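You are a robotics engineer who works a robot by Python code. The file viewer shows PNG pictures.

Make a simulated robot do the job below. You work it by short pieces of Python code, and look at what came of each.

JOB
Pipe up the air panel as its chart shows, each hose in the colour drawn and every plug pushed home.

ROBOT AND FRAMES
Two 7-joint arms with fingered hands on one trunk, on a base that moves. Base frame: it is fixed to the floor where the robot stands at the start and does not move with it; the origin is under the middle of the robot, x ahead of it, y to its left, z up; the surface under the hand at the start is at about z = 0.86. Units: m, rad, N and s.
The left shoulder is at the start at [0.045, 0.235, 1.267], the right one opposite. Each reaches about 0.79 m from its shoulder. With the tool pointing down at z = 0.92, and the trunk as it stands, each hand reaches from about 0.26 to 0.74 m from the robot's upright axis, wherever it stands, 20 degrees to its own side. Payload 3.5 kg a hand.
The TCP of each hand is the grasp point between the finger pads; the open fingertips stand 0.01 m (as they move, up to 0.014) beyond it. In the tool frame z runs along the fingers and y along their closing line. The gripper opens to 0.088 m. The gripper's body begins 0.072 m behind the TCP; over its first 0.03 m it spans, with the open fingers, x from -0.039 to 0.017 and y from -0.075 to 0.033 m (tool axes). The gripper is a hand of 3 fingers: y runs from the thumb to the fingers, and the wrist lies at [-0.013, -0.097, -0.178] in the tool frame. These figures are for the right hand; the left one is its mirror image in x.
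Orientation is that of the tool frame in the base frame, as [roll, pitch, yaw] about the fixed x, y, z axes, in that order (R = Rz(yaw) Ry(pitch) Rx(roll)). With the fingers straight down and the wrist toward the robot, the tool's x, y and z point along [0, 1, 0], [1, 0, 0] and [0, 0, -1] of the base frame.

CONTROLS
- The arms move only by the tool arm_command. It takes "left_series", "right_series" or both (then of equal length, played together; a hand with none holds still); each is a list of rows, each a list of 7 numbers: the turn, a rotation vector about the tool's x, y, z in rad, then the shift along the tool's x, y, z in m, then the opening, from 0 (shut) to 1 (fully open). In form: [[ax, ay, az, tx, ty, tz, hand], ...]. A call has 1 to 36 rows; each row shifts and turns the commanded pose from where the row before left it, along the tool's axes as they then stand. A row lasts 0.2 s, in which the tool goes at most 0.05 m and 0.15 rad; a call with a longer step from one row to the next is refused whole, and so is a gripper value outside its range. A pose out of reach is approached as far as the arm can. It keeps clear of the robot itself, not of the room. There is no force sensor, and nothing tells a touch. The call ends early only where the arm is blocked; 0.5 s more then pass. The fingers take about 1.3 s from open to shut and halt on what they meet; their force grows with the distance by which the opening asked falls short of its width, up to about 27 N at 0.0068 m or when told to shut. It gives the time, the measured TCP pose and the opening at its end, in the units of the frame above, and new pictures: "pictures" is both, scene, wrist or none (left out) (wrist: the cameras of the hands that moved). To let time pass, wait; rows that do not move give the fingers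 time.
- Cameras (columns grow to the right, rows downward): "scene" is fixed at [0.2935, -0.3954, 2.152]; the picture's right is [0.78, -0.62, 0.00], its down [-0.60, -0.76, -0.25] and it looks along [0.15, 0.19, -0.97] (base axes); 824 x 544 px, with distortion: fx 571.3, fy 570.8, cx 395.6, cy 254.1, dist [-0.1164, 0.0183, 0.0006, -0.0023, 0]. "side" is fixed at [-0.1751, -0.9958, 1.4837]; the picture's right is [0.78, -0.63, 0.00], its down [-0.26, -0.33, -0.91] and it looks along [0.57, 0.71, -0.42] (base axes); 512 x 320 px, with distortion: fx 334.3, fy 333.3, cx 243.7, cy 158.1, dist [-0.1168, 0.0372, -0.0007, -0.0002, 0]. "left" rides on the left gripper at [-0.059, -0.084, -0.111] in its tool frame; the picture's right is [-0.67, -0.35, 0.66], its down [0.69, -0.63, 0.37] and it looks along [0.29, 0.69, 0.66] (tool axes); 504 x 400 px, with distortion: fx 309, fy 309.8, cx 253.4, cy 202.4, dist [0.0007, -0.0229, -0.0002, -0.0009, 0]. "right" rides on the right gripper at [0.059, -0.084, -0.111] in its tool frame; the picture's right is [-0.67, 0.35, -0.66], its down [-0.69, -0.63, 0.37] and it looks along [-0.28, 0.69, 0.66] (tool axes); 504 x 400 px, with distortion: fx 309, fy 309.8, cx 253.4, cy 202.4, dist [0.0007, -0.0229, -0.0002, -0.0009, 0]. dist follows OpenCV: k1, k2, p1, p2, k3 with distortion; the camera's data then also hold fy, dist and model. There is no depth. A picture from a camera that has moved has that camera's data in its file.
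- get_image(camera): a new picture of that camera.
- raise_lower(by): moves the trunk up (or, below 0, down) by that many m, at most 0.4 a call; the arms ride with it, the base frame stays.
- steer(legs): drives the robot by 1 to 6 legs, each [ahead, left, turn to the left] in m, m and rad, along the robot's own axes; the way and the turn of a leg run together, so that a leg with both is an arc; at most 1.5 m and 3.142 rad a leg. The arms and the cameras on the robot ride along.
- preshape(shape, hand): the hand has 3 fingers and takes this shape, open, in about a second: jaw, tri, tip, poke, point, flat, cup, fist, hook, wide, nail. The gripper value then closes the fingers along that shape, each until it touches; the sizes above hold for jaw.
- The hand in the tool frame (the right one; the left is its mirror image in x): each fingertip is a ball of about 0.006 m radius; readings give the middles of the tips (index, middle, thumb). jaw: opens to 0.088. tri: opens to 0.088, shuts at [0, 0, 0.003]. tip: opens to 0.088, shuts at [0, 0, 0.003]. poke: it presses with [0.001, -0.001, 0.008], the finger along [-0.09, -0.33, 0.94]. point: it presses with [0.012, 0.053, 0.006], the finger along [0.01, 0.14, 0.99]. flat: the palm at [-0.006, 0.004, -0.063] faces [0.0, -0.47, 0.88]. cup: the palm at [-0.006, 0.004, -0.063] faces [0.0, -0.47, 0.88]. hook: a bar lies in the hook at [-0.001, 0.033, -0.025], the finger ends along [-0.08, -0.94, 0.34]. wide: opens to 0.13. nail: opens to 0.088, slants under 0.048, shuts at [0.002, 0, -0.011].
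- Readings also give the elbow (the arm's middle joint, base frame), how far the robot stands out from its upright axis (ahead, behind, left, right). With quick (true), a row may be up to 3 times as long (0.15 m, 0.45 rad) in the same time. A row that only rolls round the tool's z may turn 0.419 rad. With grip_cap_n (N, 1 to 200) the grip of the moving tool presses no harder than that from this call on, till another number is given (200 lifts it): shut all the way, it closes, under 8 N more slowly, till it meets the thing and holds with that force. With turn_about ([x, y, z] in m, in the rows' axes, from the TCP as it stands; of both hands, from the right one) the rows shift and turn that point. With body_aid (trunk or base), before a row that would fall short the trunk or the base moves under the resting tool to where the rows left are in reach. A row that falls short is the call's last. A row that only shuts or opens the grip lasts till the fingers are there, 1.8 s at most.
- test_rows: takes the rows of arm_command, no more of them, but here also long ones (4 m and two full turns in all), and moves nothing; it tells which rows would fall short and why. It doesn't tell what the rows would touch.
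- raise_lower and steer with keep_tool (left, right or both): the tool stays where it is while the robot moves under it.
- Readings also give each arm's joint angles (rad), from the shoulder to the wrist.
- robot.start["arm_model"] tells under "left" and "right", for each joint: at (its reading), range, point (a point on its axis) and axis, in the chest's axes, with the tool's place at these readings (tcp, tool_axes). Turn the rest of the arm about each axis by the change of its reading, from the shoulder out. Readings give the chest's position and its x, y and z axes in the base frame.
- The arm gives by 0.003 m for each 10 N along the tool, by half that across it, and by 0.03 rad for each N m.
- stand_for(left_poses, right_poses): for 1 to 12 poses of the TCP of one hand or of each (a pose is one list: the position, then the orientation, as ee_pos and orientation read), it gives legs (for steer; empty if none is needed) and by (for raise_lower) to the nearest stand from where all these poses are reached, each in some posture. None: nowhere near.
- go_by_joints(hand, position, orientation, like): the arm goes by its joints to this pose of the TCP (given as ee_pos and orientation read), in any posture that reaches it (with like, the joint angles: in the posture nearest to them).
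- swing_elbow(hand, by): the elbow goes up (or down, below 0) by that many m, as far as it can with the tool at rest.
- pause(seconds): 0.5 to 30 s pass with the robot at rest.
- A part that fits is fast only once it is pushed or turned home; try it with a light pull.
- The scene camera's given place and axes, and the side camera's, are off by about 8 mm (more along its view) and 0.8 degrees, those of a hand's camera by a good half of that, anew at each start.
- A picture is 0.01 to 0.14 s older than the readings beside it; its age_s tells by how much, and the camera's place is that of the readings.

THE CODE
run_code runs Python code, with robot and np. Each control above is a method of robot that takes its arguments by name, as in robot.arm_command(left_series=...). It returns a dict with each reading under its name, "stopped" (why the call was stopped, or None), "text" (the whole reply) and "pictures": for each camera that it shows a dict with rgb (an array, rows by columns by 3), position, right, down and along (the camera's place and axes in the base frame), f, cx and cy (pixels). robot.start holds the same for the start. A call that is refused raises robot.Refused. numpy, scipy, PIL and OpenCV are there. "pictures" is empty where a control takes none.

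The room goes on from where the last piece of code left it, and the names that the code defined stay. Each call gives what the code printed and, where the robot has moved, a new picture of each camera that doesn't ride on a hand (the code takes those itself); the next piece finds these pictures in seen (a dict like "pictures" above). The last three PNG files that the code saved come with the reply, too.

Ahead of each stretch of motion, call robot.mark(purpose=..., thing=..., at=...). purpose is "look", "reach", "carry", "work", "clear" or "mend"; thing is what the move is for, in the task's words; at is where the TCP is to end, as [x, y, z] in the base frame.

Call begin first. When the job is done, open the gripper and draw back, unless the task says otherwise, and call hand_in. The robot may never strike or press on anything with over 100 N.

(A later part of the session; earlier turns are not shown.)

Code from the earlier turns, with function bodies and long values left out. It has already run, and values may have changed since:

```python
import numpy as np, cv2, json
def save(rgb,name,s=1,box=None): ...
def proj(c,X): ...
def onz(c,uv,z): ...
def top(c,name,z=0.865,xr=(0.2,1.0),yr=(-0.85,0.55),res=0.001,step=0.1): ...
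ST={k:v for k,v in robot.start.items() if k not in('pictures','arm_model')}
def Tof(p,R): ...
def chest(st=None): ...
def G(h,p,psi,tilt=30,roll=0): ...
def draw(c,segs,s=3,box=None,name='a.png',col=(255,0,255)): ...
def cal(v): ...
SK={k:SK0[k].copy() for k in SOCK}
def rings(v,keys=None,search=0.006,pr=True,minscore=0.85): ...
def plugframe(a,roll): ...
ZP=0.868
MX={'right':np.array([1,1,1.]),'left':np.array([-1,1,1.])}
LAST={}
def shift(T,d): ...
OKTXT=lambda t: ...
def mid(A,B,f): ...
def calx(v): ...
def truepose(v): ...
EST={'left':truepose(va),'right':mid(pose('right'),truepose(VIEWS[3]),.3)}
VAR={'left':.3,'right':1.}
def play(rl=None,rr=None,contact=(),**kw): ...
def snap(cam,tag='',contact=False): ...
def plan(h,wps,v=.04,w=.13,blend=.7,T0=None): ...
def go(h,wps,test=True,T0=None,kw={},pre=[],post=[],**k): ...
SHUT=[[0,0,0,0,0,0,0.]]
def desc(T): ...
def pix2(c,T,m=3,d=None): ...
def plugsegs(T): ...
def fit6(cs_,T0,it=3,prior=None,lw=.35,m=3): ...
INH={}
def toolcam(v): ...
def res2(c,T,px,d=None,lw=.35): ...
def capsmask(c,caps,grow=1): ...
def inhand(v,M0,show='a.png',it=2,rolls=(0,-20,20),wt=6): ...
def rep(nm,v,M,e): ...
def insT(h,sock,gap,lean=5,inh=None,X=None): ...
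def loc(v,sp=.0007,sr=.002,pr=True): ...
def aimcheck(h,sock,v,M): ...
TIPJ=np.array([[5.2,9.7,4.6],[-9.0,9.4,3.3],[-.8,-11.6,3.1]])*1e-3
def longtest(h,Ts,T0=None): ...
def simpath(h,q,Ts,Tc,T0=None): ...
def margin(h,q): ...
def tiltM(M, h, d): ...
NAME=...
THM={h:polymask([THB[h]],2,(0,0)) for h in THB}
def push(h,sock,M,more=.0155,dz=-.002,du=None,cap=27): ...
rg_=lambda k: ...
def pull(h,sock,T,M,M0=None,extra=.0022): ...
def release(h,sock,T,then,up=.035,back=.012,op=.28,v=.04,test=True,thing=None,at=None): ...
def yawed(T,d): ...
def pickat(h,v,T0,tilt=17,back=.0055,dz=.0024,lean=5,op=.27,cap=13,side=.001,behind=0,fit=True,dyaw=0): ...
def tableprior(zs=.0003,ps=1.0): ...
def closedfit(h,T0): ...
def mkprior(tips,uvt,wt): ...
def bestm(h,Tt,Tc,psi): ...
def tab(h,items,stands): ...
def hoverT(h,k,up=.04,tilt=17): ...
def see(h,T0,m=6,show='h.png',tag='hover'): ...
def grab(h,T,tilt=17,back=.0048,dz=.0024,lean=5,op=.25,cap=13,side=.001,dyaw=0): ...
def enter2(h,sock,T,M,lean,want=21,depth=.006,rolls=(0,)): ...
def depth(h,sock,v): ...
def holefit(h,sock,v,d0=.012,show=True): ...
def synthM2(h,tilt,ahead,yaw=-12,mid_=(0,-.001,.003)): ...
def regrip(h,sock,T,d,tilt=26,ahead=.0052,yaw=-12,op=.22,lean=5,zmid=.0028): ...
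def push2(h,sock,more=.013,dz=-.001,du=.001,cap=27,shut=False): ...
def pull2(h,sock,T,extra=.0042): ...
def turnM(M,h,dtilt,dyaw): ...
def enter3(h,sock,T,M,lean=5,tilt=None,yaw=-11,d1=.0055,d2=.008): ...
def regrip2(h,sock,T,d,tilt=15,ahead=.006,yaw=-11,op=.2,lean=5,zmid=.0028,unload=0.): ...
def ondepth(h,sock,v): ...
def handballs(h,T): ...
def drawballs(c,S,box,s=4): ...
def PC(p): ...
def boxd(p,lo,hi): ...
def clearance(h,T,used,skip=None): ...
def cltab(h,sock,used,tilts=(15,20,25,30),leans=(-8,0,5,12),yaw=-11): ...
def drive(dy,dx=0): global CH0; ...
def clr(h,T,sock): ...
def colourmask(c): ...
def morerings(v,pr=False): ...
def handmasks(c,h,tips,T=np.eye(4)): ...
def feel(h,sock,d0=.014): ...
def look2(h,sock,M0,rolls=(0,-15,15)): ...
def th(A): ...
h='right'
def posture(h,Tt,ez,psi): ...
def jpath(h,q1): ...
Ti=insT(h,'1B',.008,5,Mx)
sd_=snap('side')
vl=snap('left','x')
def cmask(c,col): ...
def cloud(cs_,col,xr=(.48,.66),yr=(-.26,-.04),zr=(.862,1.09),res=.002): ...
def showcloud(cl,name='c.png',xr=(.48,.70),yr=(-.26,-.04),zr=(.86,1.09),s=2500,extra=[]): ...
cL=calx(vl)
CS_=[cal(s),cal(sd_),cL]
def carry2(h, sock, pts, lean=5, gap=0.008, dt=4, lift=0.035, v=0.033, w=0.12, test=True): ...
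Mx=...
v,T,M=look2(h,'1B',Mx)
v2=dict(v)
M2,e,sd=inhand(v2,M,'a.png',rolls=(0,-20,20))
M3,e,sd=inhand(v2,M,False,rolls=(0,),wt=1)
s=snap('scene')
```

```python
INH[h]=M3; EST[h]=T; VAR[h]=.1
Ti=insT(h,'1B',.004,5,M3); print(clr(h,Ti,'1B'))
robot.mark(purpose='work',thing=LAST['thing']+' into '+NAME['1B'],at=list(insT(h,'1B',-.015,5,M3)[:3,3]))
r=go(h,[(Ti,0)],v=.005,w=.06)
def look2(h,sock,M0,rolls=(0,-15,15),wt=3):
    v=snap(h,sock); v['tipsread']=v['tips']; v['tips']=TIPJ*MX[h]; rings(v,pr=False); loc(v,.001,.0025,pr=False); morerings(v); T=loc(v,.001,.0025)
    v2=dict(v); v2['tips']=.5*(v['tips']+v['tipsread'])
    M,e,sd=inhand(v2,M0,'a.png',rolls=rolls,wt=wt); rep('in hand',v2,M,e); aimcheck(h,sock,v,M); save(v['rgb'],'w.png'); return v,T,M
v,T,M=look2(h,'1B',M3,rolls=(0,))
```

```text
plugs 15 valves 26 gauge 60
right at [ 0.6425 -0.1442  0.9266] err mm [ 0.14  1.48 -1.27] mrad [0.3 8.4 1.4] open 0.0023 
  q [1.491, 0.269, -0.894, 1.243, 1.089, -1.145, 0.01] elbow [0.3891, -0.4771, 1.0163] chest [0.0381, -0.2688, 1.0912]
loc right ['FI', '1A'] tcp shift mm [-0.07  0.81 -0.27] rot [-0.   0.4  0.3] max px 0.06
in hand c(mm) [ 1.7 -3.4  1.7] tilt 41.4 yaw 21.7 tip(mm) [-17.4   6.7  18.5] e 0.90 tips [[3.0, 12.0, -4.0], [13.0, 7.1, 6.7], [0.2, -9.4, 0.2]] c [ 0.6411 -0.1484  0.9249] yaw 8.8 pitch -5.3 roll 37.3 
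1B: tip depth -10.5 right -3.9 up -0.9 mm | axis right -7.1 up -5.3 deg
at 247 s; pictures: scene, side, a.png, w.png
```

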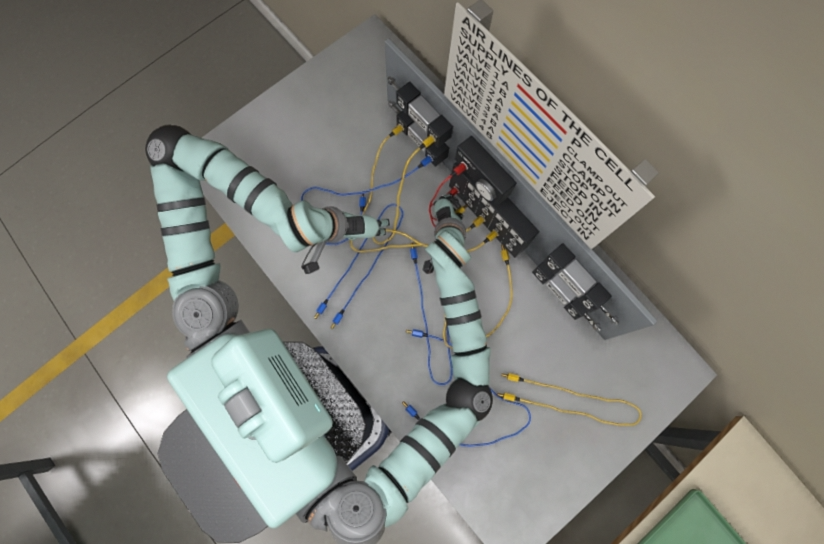

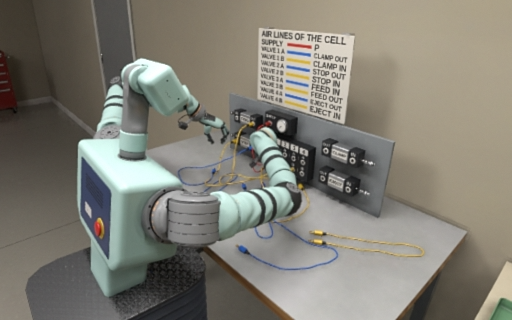

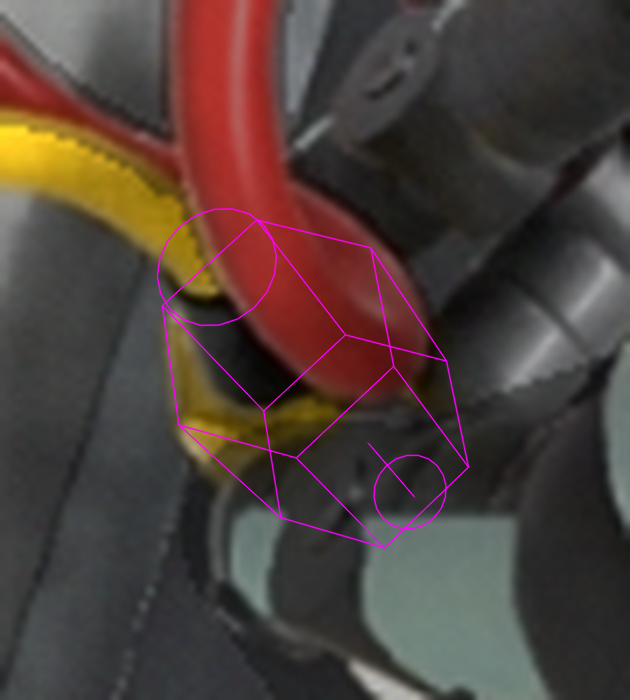

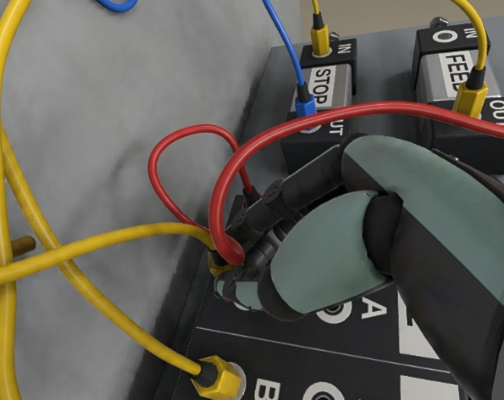

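```python
c=toolcam(v); u=proj(c,M3[:3,3])[0].astype(int); c['rgb']=np.clip(c['rgb']*1.5,0,255)
i1=draw(c,plugsegs(M3),7,(u[0]-45,u[1]-55,u[0]+45,u[1]+45),None)
s=snap('scene'); cs=cal(s); Tw=T@M3; u=proj(cs,Tw[:3,3])[0].astype(int); cs2=dict(cs); cs2['rgb']=np.clip(cs['rgb']*1.6,0,255)
i2=draw(cs2,plugsegs(Tw),20,(u[0]-17,u[1]-20,u[0]+18,u[1]+15),None)
i3=cv2.resize(np.asarray(cs2['rgb'][u[1]-20:u[1]+15,u[0]-17:u[0]+18],np.uint8),(700,700),interpolation=cv2.INTER_CUBIC)
save(np.hstack([i1,i2,i3]),'b.png'); print(v['tipsread'])
```

```text
[[ 0.0075  0.0068  0.0051]
 [-0.009   0.008   0.0036]
 [-0.0031 -0.0124  0.0031]]
at 247 s; pictures: none, as the robot has not moved
```

View /tmp/b.png

```text
The path /tmp/b.png does not exist. Please provide a valid path.
```

```python
print(i1.shape,i2.shape,i3.shape)
save(np.hstack([i1,i2,i3]),'cmp.png')
```

```text
(700, 630, 3) (700, 700, 3) (700, 700, 3)
at 247 s; pictures: none, as the robot has not moved
```

```python
save(np.hstack([i1,i2,i3]),'b.png',.85)
```

```text
at 247 s; pictures: b.png
```

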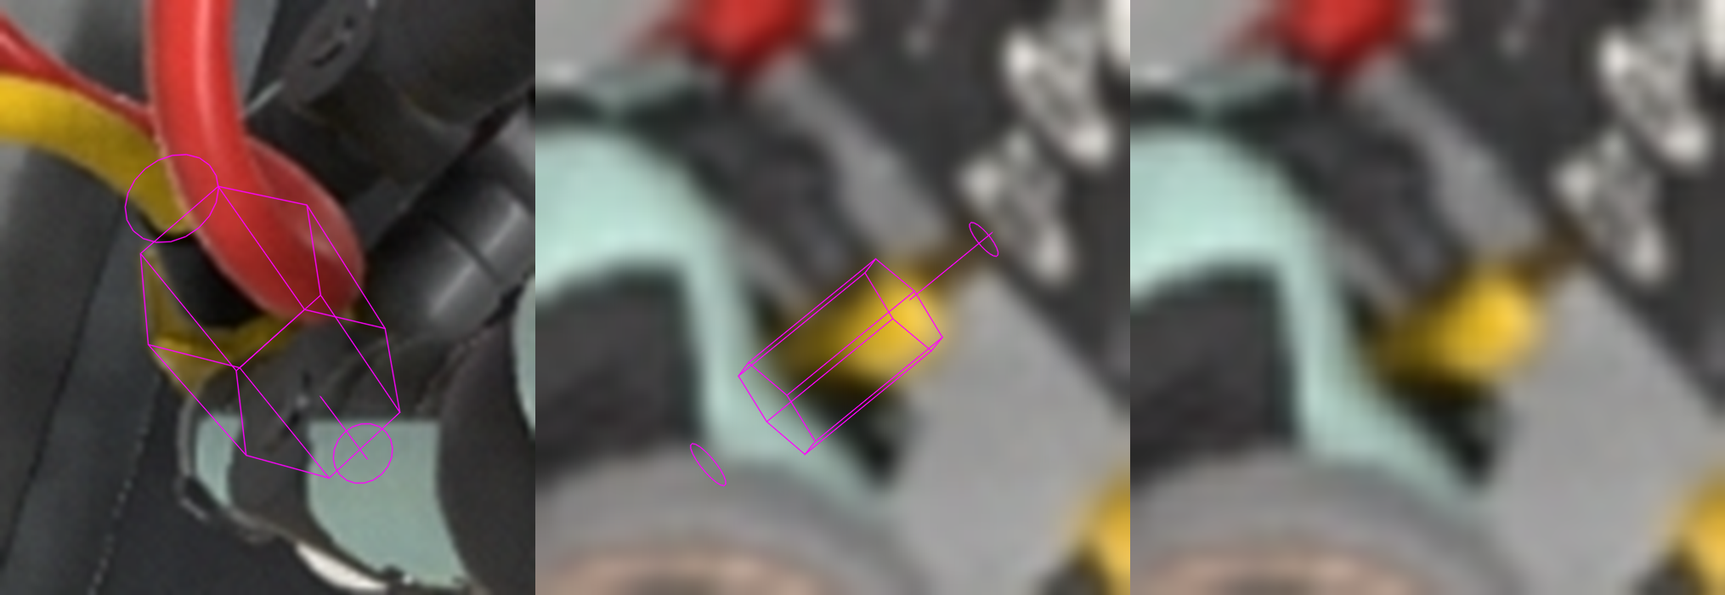

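```python
INH[h]=M3; EST[h]=T; VAR[h]=.1; aimcheck(h,'1B',v,M3)
rows,_=plan(h,[(insT(h,'1B',.002,5),0,1.5),(insT(h,'1B',-.0115,5),0)],v=.003,w=.04,blend=.3)
play(rr=rows,contact=(h,))
v,T,M,d=feel(h,'1B',.0105); save(v['rgb'],'w.png')
s=snap('scene'); cs=cal(s); Tw=T@M3; u=proj(cs,Tw[:3,3])[0].astype(int); cs2=dict(cs); cs2['rgb']=np.clip(cs['rgb']*1.6,0,255)
i2=draw(cs2,plugsegs(Tw),20,(u[0]-17,u[1]-20,u[0]+18,u[1]+15),'b.png'); aimcheck(h,'1B',v,M3)
```

```text
1B: tip depth -4.1 right -1.1 up -0.6 mm | axis right -0.0 up -0.1 deg
loc right ['FI'] tcp shift mm [ 0.13 -0.08 -0.07] rot [-0.1  0.1 -0.3] max px 0.00
hand vs command: depth -0.0 right 0.5 up 0.5 mm [0.4 7.9 2.8]
1B in bore: depth -30.4 axis right -16.6 up -12.3 deg | centre right 19.0 up 13.9 mm | e 0.68
c(mm) [ 17.9 -28.6 -24.9] tilt 50.6 yaw 30.2 tip(mm) [  2.9 -14.8  -6.6] | tips (along,right,up) [[31.4, -20.7, -13.0], [45.2, -22.9, -3.7], [37.0, -17.7, -7.2]] TCP to face 20.6
1B: tip depth 11.4 right 0.4 up 0.3 mm | axis right -0.2 up -0.5 deg
at 249 s; pictures: scene, side, a.png, w.png, b.png
```

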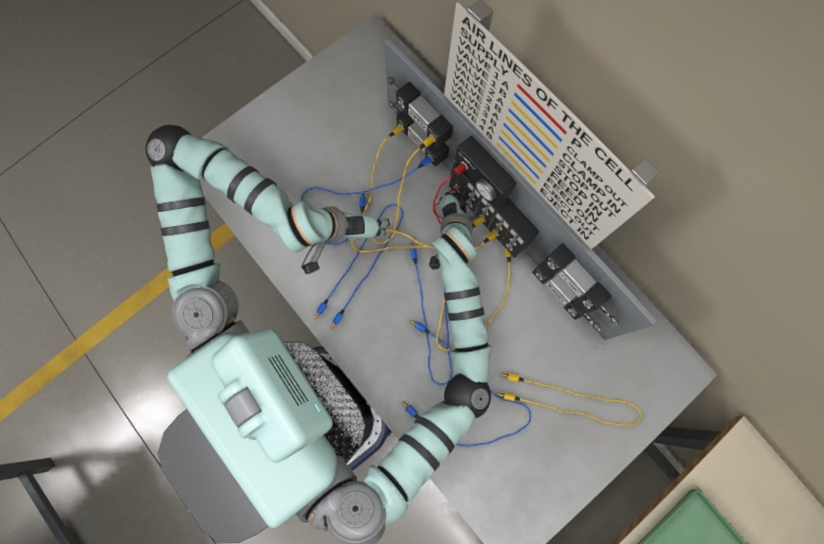

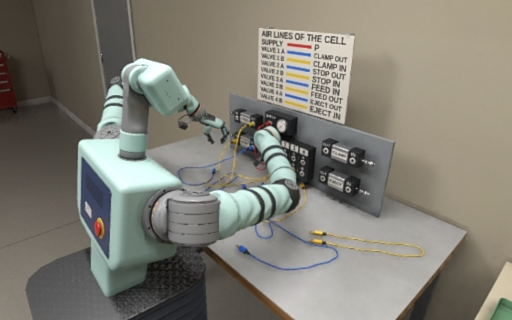

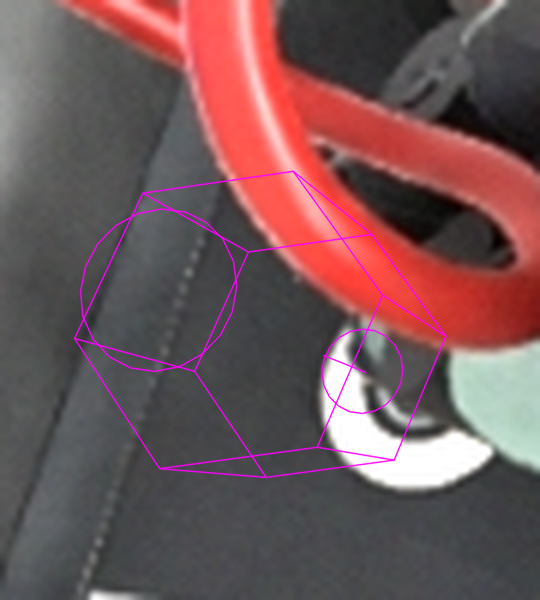

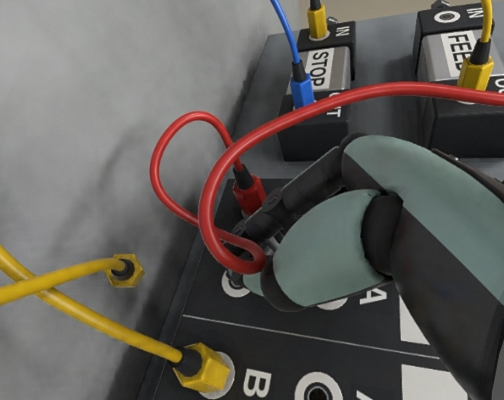

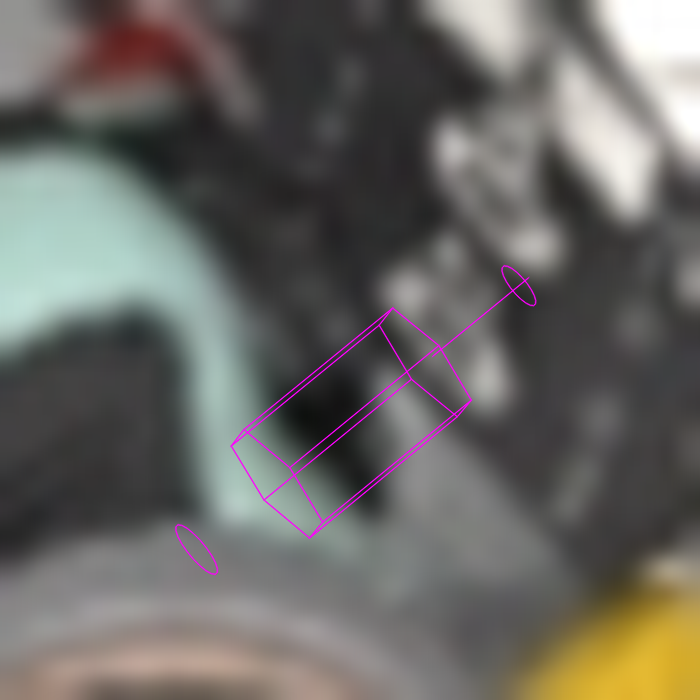

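```python
c=calx(v); c['occ']=None
p0=onz(c,[[124,271]],.875)[0]; print(p0); dirv=p0-c['position']; dirv/=np.linalg.norm(dirv); print(dirv)
res=[]
for z in(.87,.88):
  for ro in(0,20,40):
    p0=onz(c,[[124,271]],z)[0]; T0=Tof(p0,plugframe(dirv,np.radians(ro))); Tq,e,sd=fit6([c],T0,it=4,m=4); res.append((np.sum(np.sqrt(1+res2(c,Tq,pix2(c,T0,6))**2)),Tq,e,sd)); print(desc(Tq),round(e,2),round(res[-1][0]))
Tq=min(res,key=lambda t:t[2])[1]
draw(c,plugsegs(Tq),8,(80,230,170,310),'a.png')
sd_=snap('side'); vl=snap('left','x'); save(vl['rgb'],'l.png',2)
draw(cal(sd_),plugsegs(Tq),8,(230,140,330,220),'b.png')
```

```text
[ 0.6511 -0.1607  0.875 ]
[ 0.7059  0.2655 -0.6567]
c [ 0.6281 -0.1684  0.8957] yaw 23.5 pitch -41.1 roll 23.6 tip [ 0.647  -0.1602  0.8777] 1.35 6855
c [ 0.6282 -0.1684  0.8956] yaw 23.5 pitch -41.1 roll 23.7 tip [ 0.647  -0.1602  0.8776] 1.35 6627
c [ 0.6376 -0.1645  0.8875] yaw 24.9 pitch -39.8 roll 26.7 tip [ 0.6566 -0.1556  0.87  ] 1.35 7104
c [ 0.6282 -0.1683  0.8955] yaw 23.6 pitch -41.1 roll 23.7 tip [ 0.6471 -0.1601  0.8776] 1.35 7681
c [ 0.6338 -0.1658  0.8908] yaw 25.1 pitch -40.0 roll 26.3 tip [ 0.6528 -0.1569  0.8733] 1.35 7846
c [ 0.6345 -0.1655  0.8903] yaw 25.1 pitch -40.0 roll 26.5 tip [ 0.6535 -0.1567  0.8727] 1.33 8030
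at 249 s; pictures: a.png, l.png, b.png
```

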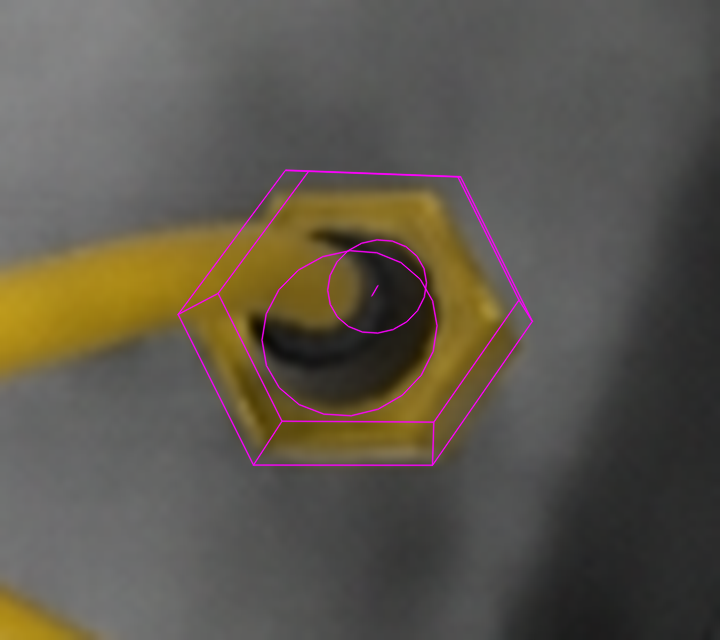

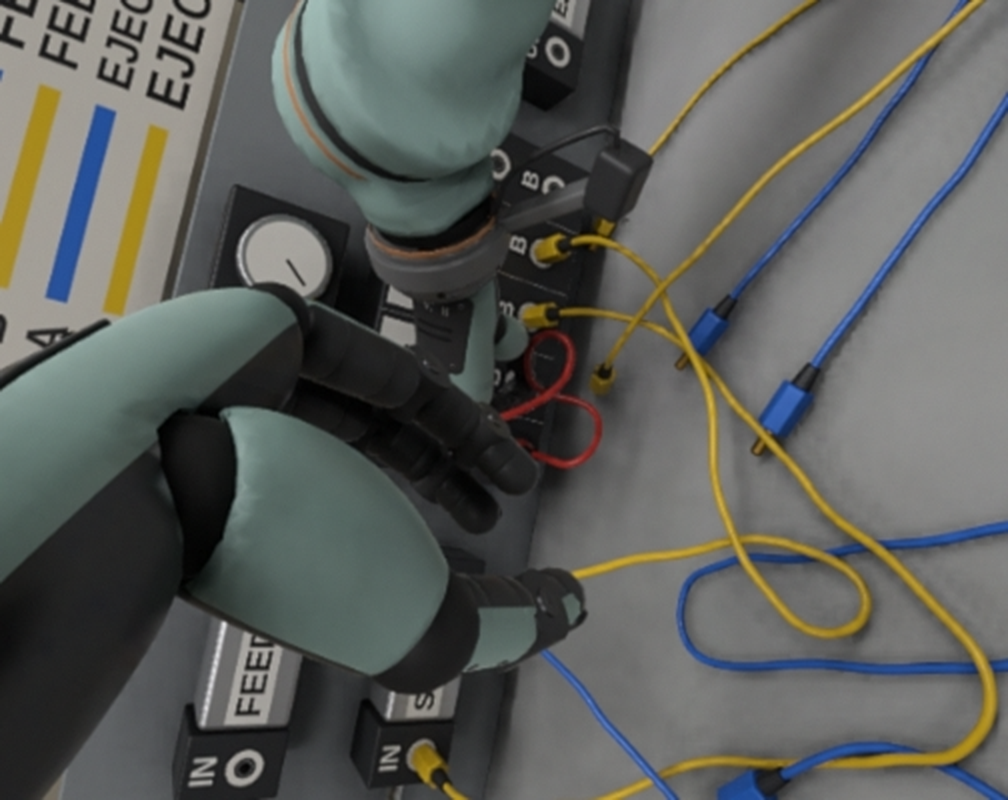

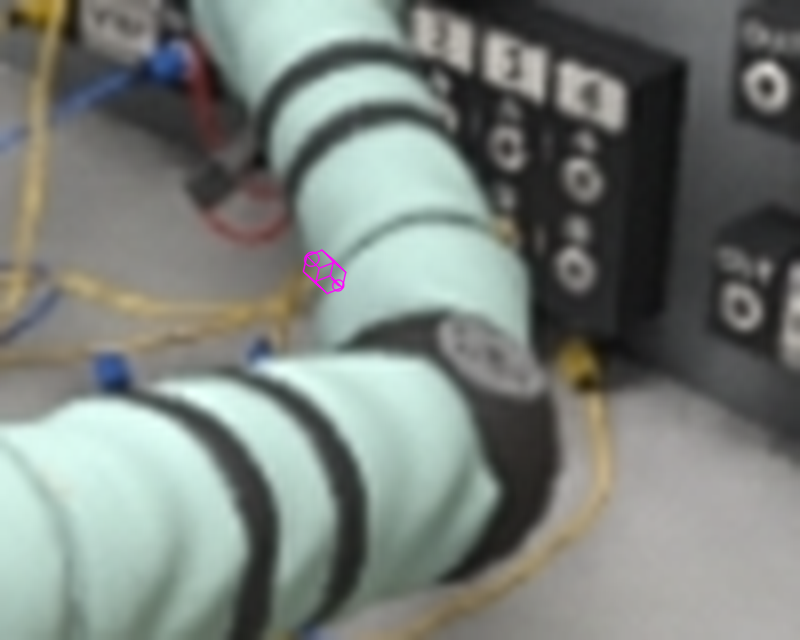

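```python
EST[h]=T; VAR[h]=.3
A=shift(T,-T[:3,2]*.07+[0,0,.012]); Pk=G(h,[.52,-.30,1.03],25,20,5); B=mid(A,Pk,.5); B[:3,3]=[.56,-.22,1.03]
print(clr(h,A,'1B'))
robot.mark(purpose='mend',thing='dropped yellow hose plug',at=list(Pk[:3,3]))
r=go(h,[(A,0,.6),(B,.15),(Pk,.24)],v=.04)
s=snap('scene'); sd_=snap('side'); vl=snap('left','x'); vr=snap('right','x'); cs=cal(s); top(cs,'top.png',.865,(0.2,0.8),(-0.7,0.1),0.0007,0.05); save(vl['rgb'],'l.png',2); save(vr['rgb'],'r.png',2)
```

```text
plugs 26 valves 49 supply 51
right at [ 0.5188 -0.3012  1.0282] err mm [-1.2 -1.2 -1.8] mrad [-1.1 -5.2 -3.1] open 0.0208 
  q [1.405, 0.752, -0.588, 1.653, 2.288, -1.689, -0.463] elbow [0.3688, -0.6252, 1.0503] chest [0.0384, -0.2696, 1.0902]
at 251 s; pictures: scene, side, top.png, l.png, r.png
```

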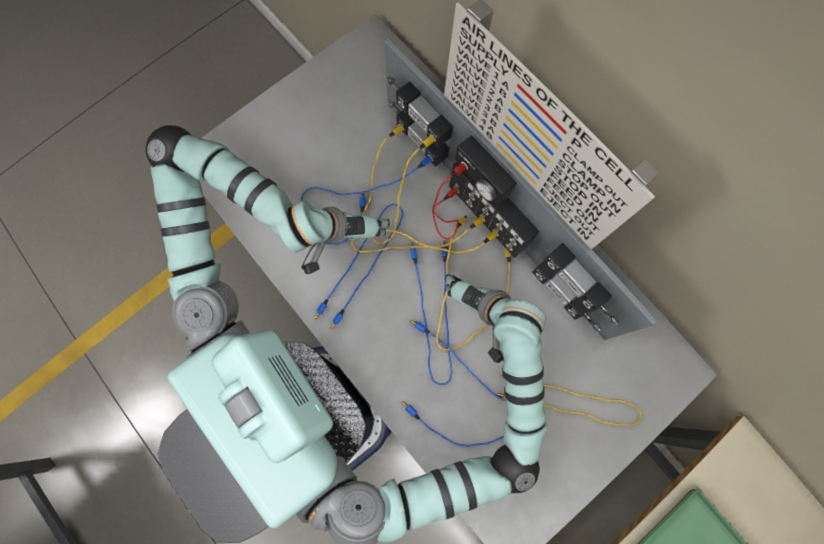

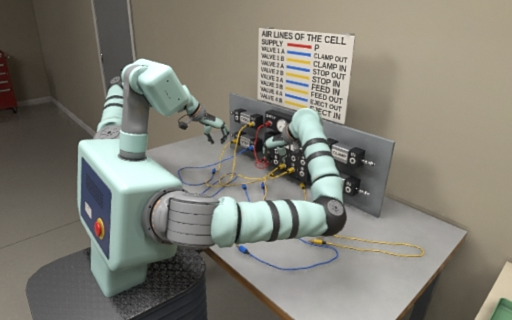

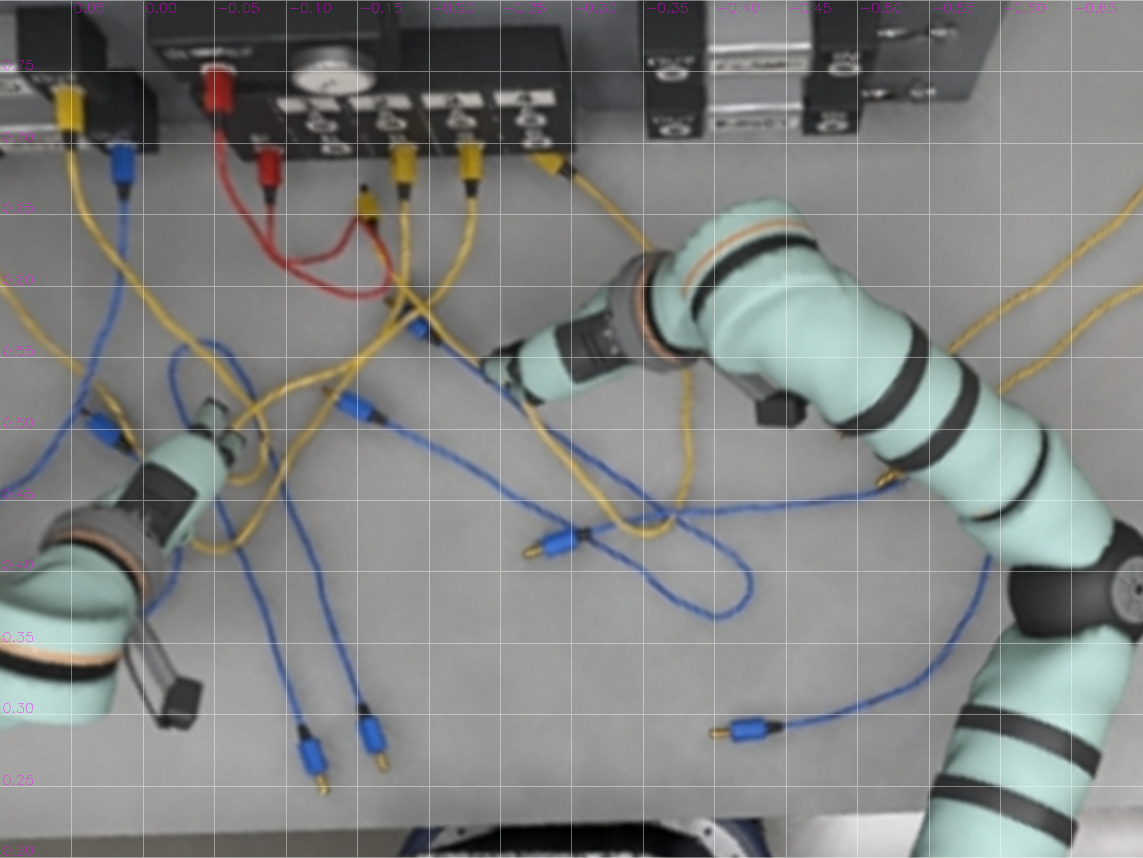

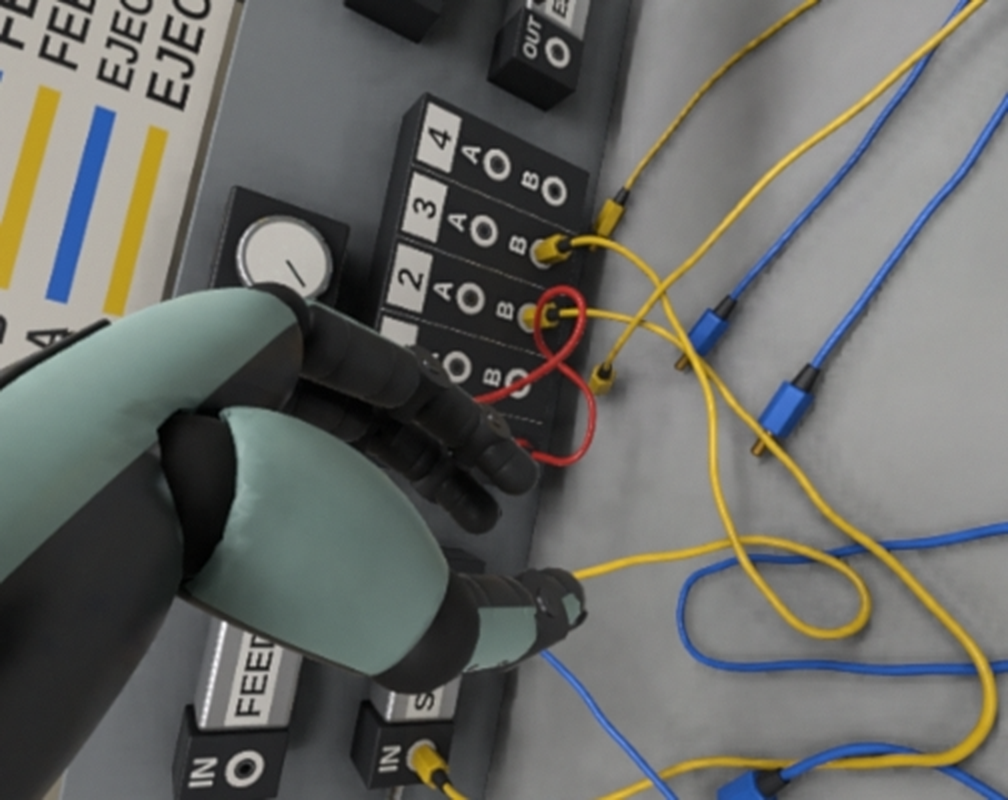

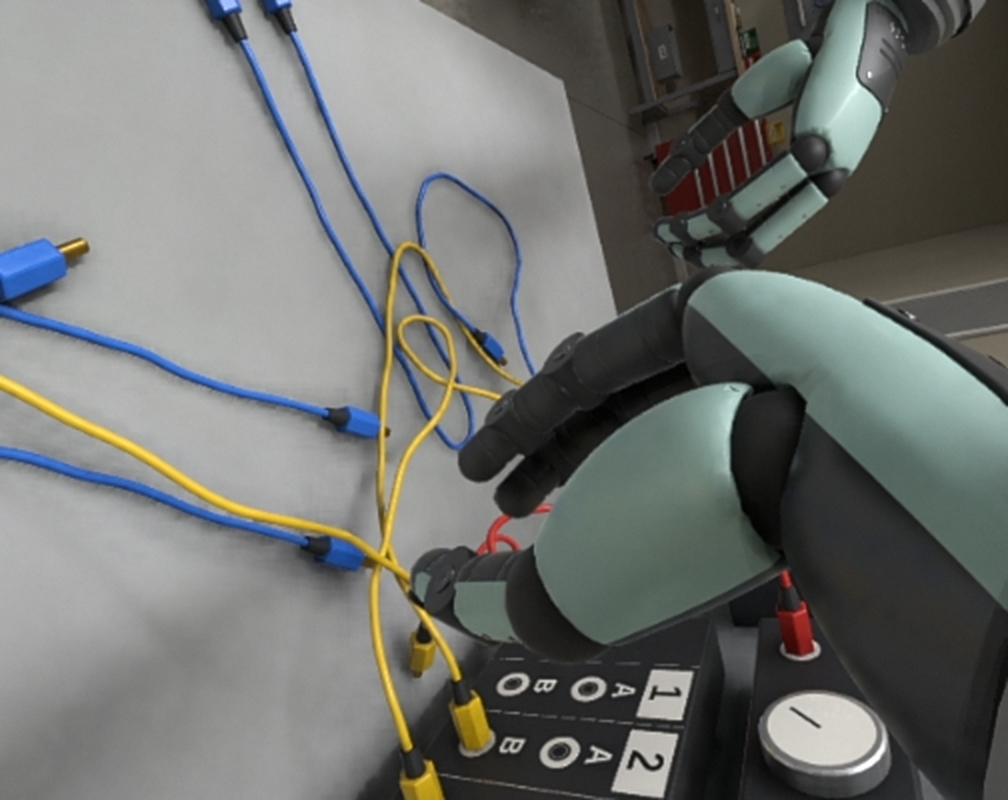

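```python
from scipy.interpolate import splprep,splev
for vv in(vl,vr): rings(vv,pr=False); loc(vv,.001,.003)
def curve(pts,n=300):
    pts=np.array(pts,float); tck,_=splprep(pts.T,s=0,k=min(3,len(pts)-1)); return np.array(splev(np.linspace(0,1,n),tck)).T
def stereo(c1,p1,c2,p2,zr=(.855,1.0)):
    C2=curve(p2); out=[]
    for uv in p1:
        zs=np.arange(*zr,.0005); X=np.array([onz(c1,[uv],z)[0] for z in zs]); d=np.linalg.norm(proj(c2,X)[:,None]-C2[None],axis=2).min(1); i=d.argmin(); out.append(np.r_[X[i],d[i]])
    return np.array(out)
pl=np.array([(610,362),(632,328),(665,285),(700,250),(745,200),(790,158),(850,118),(910,70),(975,5)])/2-.25
pr_=np.array([(422,628),(420,600),(405,578),(375,555),(345,535),(300,523),(230,508),(160,465),(80,420),(0,382)])/2-.25
cL,cR=calx(vl),calx(vr); HS=stereo(cL,pl,cR,pr_); print(np.round(HS,4))
print('3B hose',np.round(stereo(cL,np.array([(600,243),(635,258),(660,287),(680,335),(703,380),(712,430),(720,500)])/2-.25,cR,np.array([(405,750),(385,690),(375,620),(380,570),(392,520),(402,470),(440,420)])/2-.25),4))
im=np.asarray(cs['rgb'],np.uint8).copy(); im=cv2.resize(im[200:380,400:540],None,fx=5,fy=5,interpolation=cv2.INTER_CUBIC)
for p in HS: cv2.circle(im,tuple(((proj(cs,p[:3])[0]-[400,200]+.5)*5).astype(int)),4,(255,0,255),1)
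save(im,'b.png')
```

```text
loc left ['2A', '3A', '4A', '4B', 'EO', 'FI'] tcp shift mm [ 0.15  0.38 -0.45] rot [ 0.8  1.1 -0.7] max px 0.06
loc right ['1A', '1B', '2A'] tcp shift mm [0.72 0.54 0.23] rot [-0.  -2.  -1.4] max px 0.10
[[ 0.6256 -0.1685  0.8915  0.1934]
 [ 0.5958 -0.1851  0.904   0.2841]
 [ 0.5708 -0.2062  0.908   0.3393]
 [ 0.5511 -0.2225  0.907   0.3951]
 [ 0.5338 -0.2474  0.9005  0.352 ]
 [ 0.5174 -0.267   0.8935  0.107 ]
 [ 0.4938 -0.2817  0.887   0.5788]
 [ 0.4729 -0.2992  0.881   0.0883]
 [ 0.4491 -0.3181  0.881  15.0297]]
3B hose [[ 0.6235 -0.2356  0.918   0.367 ]
 [ 0.5959 -0.224   0.9115  0.2265]
 [ 0.5733 -0.2051  0.909   0.0707]
 [ 0.559  -0.1798  0.902   0.1067]
 [ 0.5243 -0.1532  0.916   0.1454]
 [ 0.5444 -0.1345  0.882   0.1087]
 [ 0.5339 -0.1006  0.879   0.1508]]
at 251 s; pictures: b.png
```

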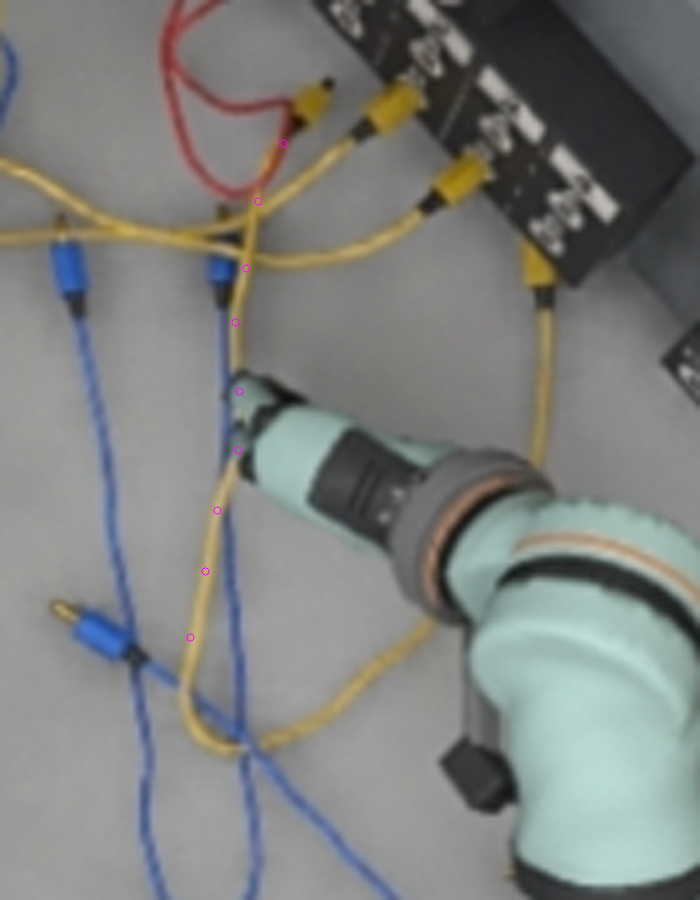

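```python
EST[h]=truepose(vr); VAR[h]=.3
Ph=G(h,[.5415,-.2365,.9005],53,17,0)
L1=G(h,[.525,-.255,.955],53,14,0); L2=G(h,[.505,-.30,1.0],50,10,0); L3=G(h,[.52,-.335,.985],46,10,0); L4=G(h,[.495,-.368,.925],45,12,0); L5=G(h,[.465,-.398,.888],45,12,0)
print(longtest(h,[shift(Ph,[0,0,.035]),Ph,L1,L2,L3,L4,L5]))
for q,e,el in simpath(h,np.array(ST['right_joint angles']),[shift(Ph,[0,0,.035]),Ph,L1,L2,L3,L4,L5],chest()): print(np.round(q,2),round(e,4),np.round(el,3))
```

```text
every row is in reach
[ 1.53  0.45 -0.84  1.13  2.48 -1.9  -1.02] 0.0 [ 0.396 -0.524  1.046]
[ 1.48  0.44 -0.87  1.12  2.42 -1.84 -1.09] 0.0 [ 0.392 -0.525  1.029]
[ 1.58  0.55 -0.93  1.22  2.59 -1.89 -0.96] 0.0 [ 0.396 -0.546  1.069]
[ 1.65  0.72 -0.97  1.37  2.75 -1.93 -0.81] 0.0 [ 0.388 -0.589  1.104]
[ 1.6   0.81 -0.98  1.37  2.74 -1.9  -0.86] 0.0 [ 0.38  -0.615  1.099]
[ 1.41  0.93 -0.96  1.59  2.6  -1.73 -0.97] 0.0 [ 0.353 -0.663  1.063]
[ 1.29  1.05 -0.97  1.75  2.54 -1.62 -1.05] 0.0 [ 0.325 -0.698  1.05 ]
at 251 s; pictures: scene, side
```

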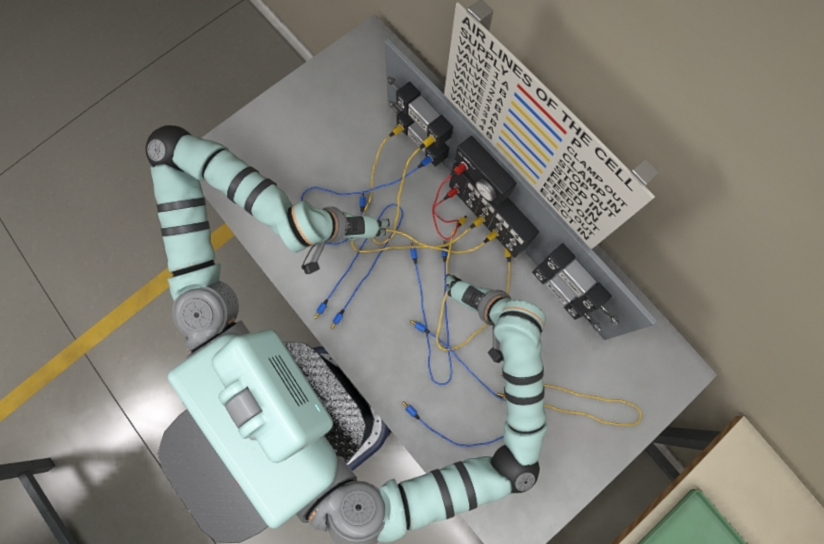

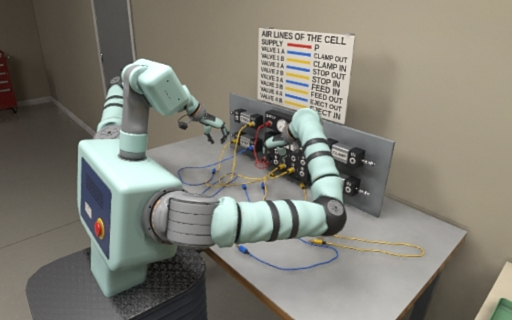

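```python
robot.mark(purpose='mend',thing='hose of the dropped yellow plug',at=list(Ph[:3,3]))
r=go(h,[(shift(Ph,[0,0,.035]),.2),(Ph,.2,.4)],v=.035,blend=.5)
vr=snap(h,'straddle'); save(vr['rgb'],'w.png')
play(rr=SHUT,contact=(h,),grip_cap_n=5); print(ST['right_opening'],ST['right_fingertips'])
vr=snap(h,'pinch'); vl=snap('left','x'); save(np.hstack([vr['rgb'],vl['rgb']]),'r.png',1.8)
```

```text
right at [ 0.54   -0.2349  0.8999] err mm [-1.5  1.6 -0.6] mrad [ 4.3 -1.4  0. ] open 0.0183 
  q [1.419, 0.389, -0.728, 1.141, 2.354, -1.955, -1.009] elbow [0.386, -0.5194, 1.0121] chest [0.0387, -0.2691, 1.0902]
0.0 [[0.0057, 0.0029, 0.0036], [-0.0105, 0.0022, 0.0052], [-0.0001, -0.0081, 0.004]]
at 255 s; pictures: scene, side, w.png, r.png
```

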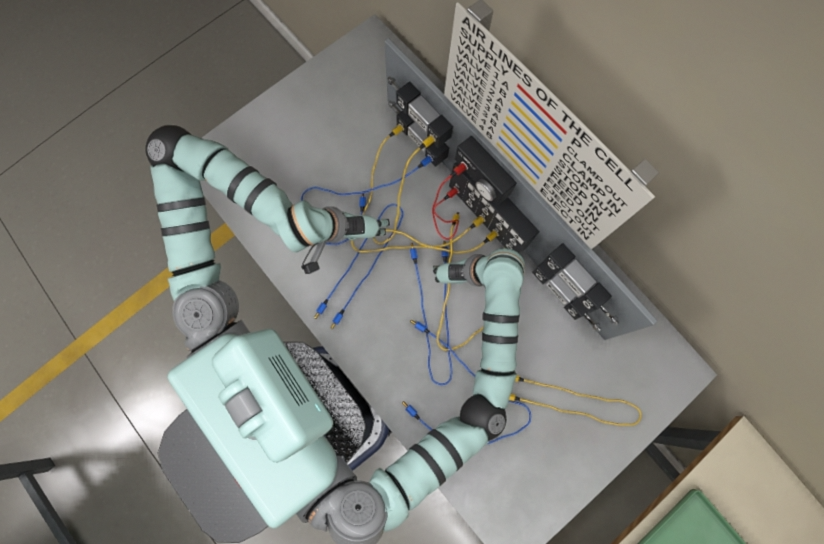

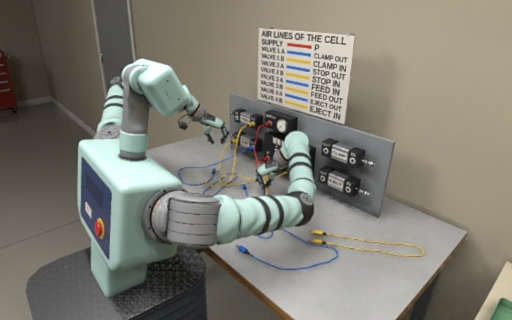

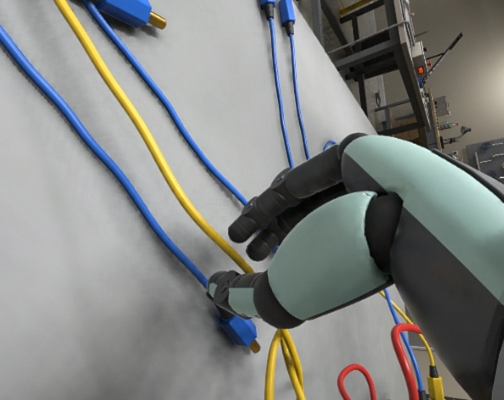

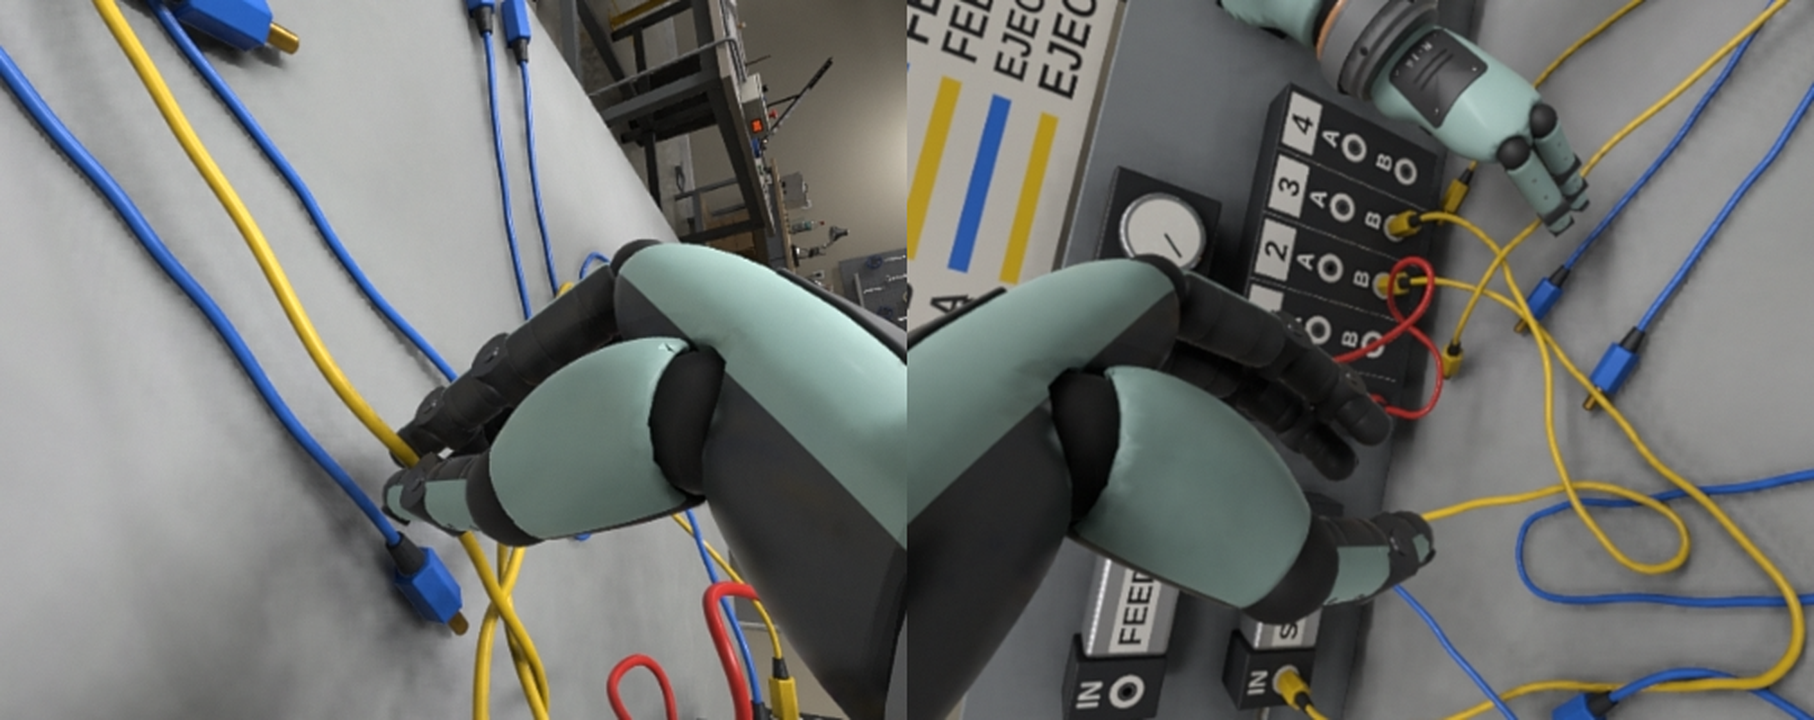

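```python
robot.mark(purpose='mend',thing='dropped yellow hose plug to the open table',at=list(L5[:3,3]))
r=go(h,[(L1,0),(L2,0),(L3,0)],v=.02)
vr=snap(h,'lifted'); vl=snap('left','x'); save(np.hstack([vr['rgb'],vl['rgb']]),'r.png',1.8)
s=snap('scene'); cs=cal(s); top(cs,'top.png',.865,(0.2,0.8),(-0.7,0.1),0.0007,0.05)
```

```text
right at [ 0.5201 -0.3347  0.9859] err mm [0.1 0.3 0.9] mrad [-0.   3.6  1.2] open 0.0 
  q [1.496, 0.723, -0.764, 1.379, 2.686, -2.08, -0.689] elbow [0.382, -0.6042, 1.0675] chest [0.0386, -0.2695, 1.0902]
at 258 s; pictures: scene, side, r.png, top.png
```

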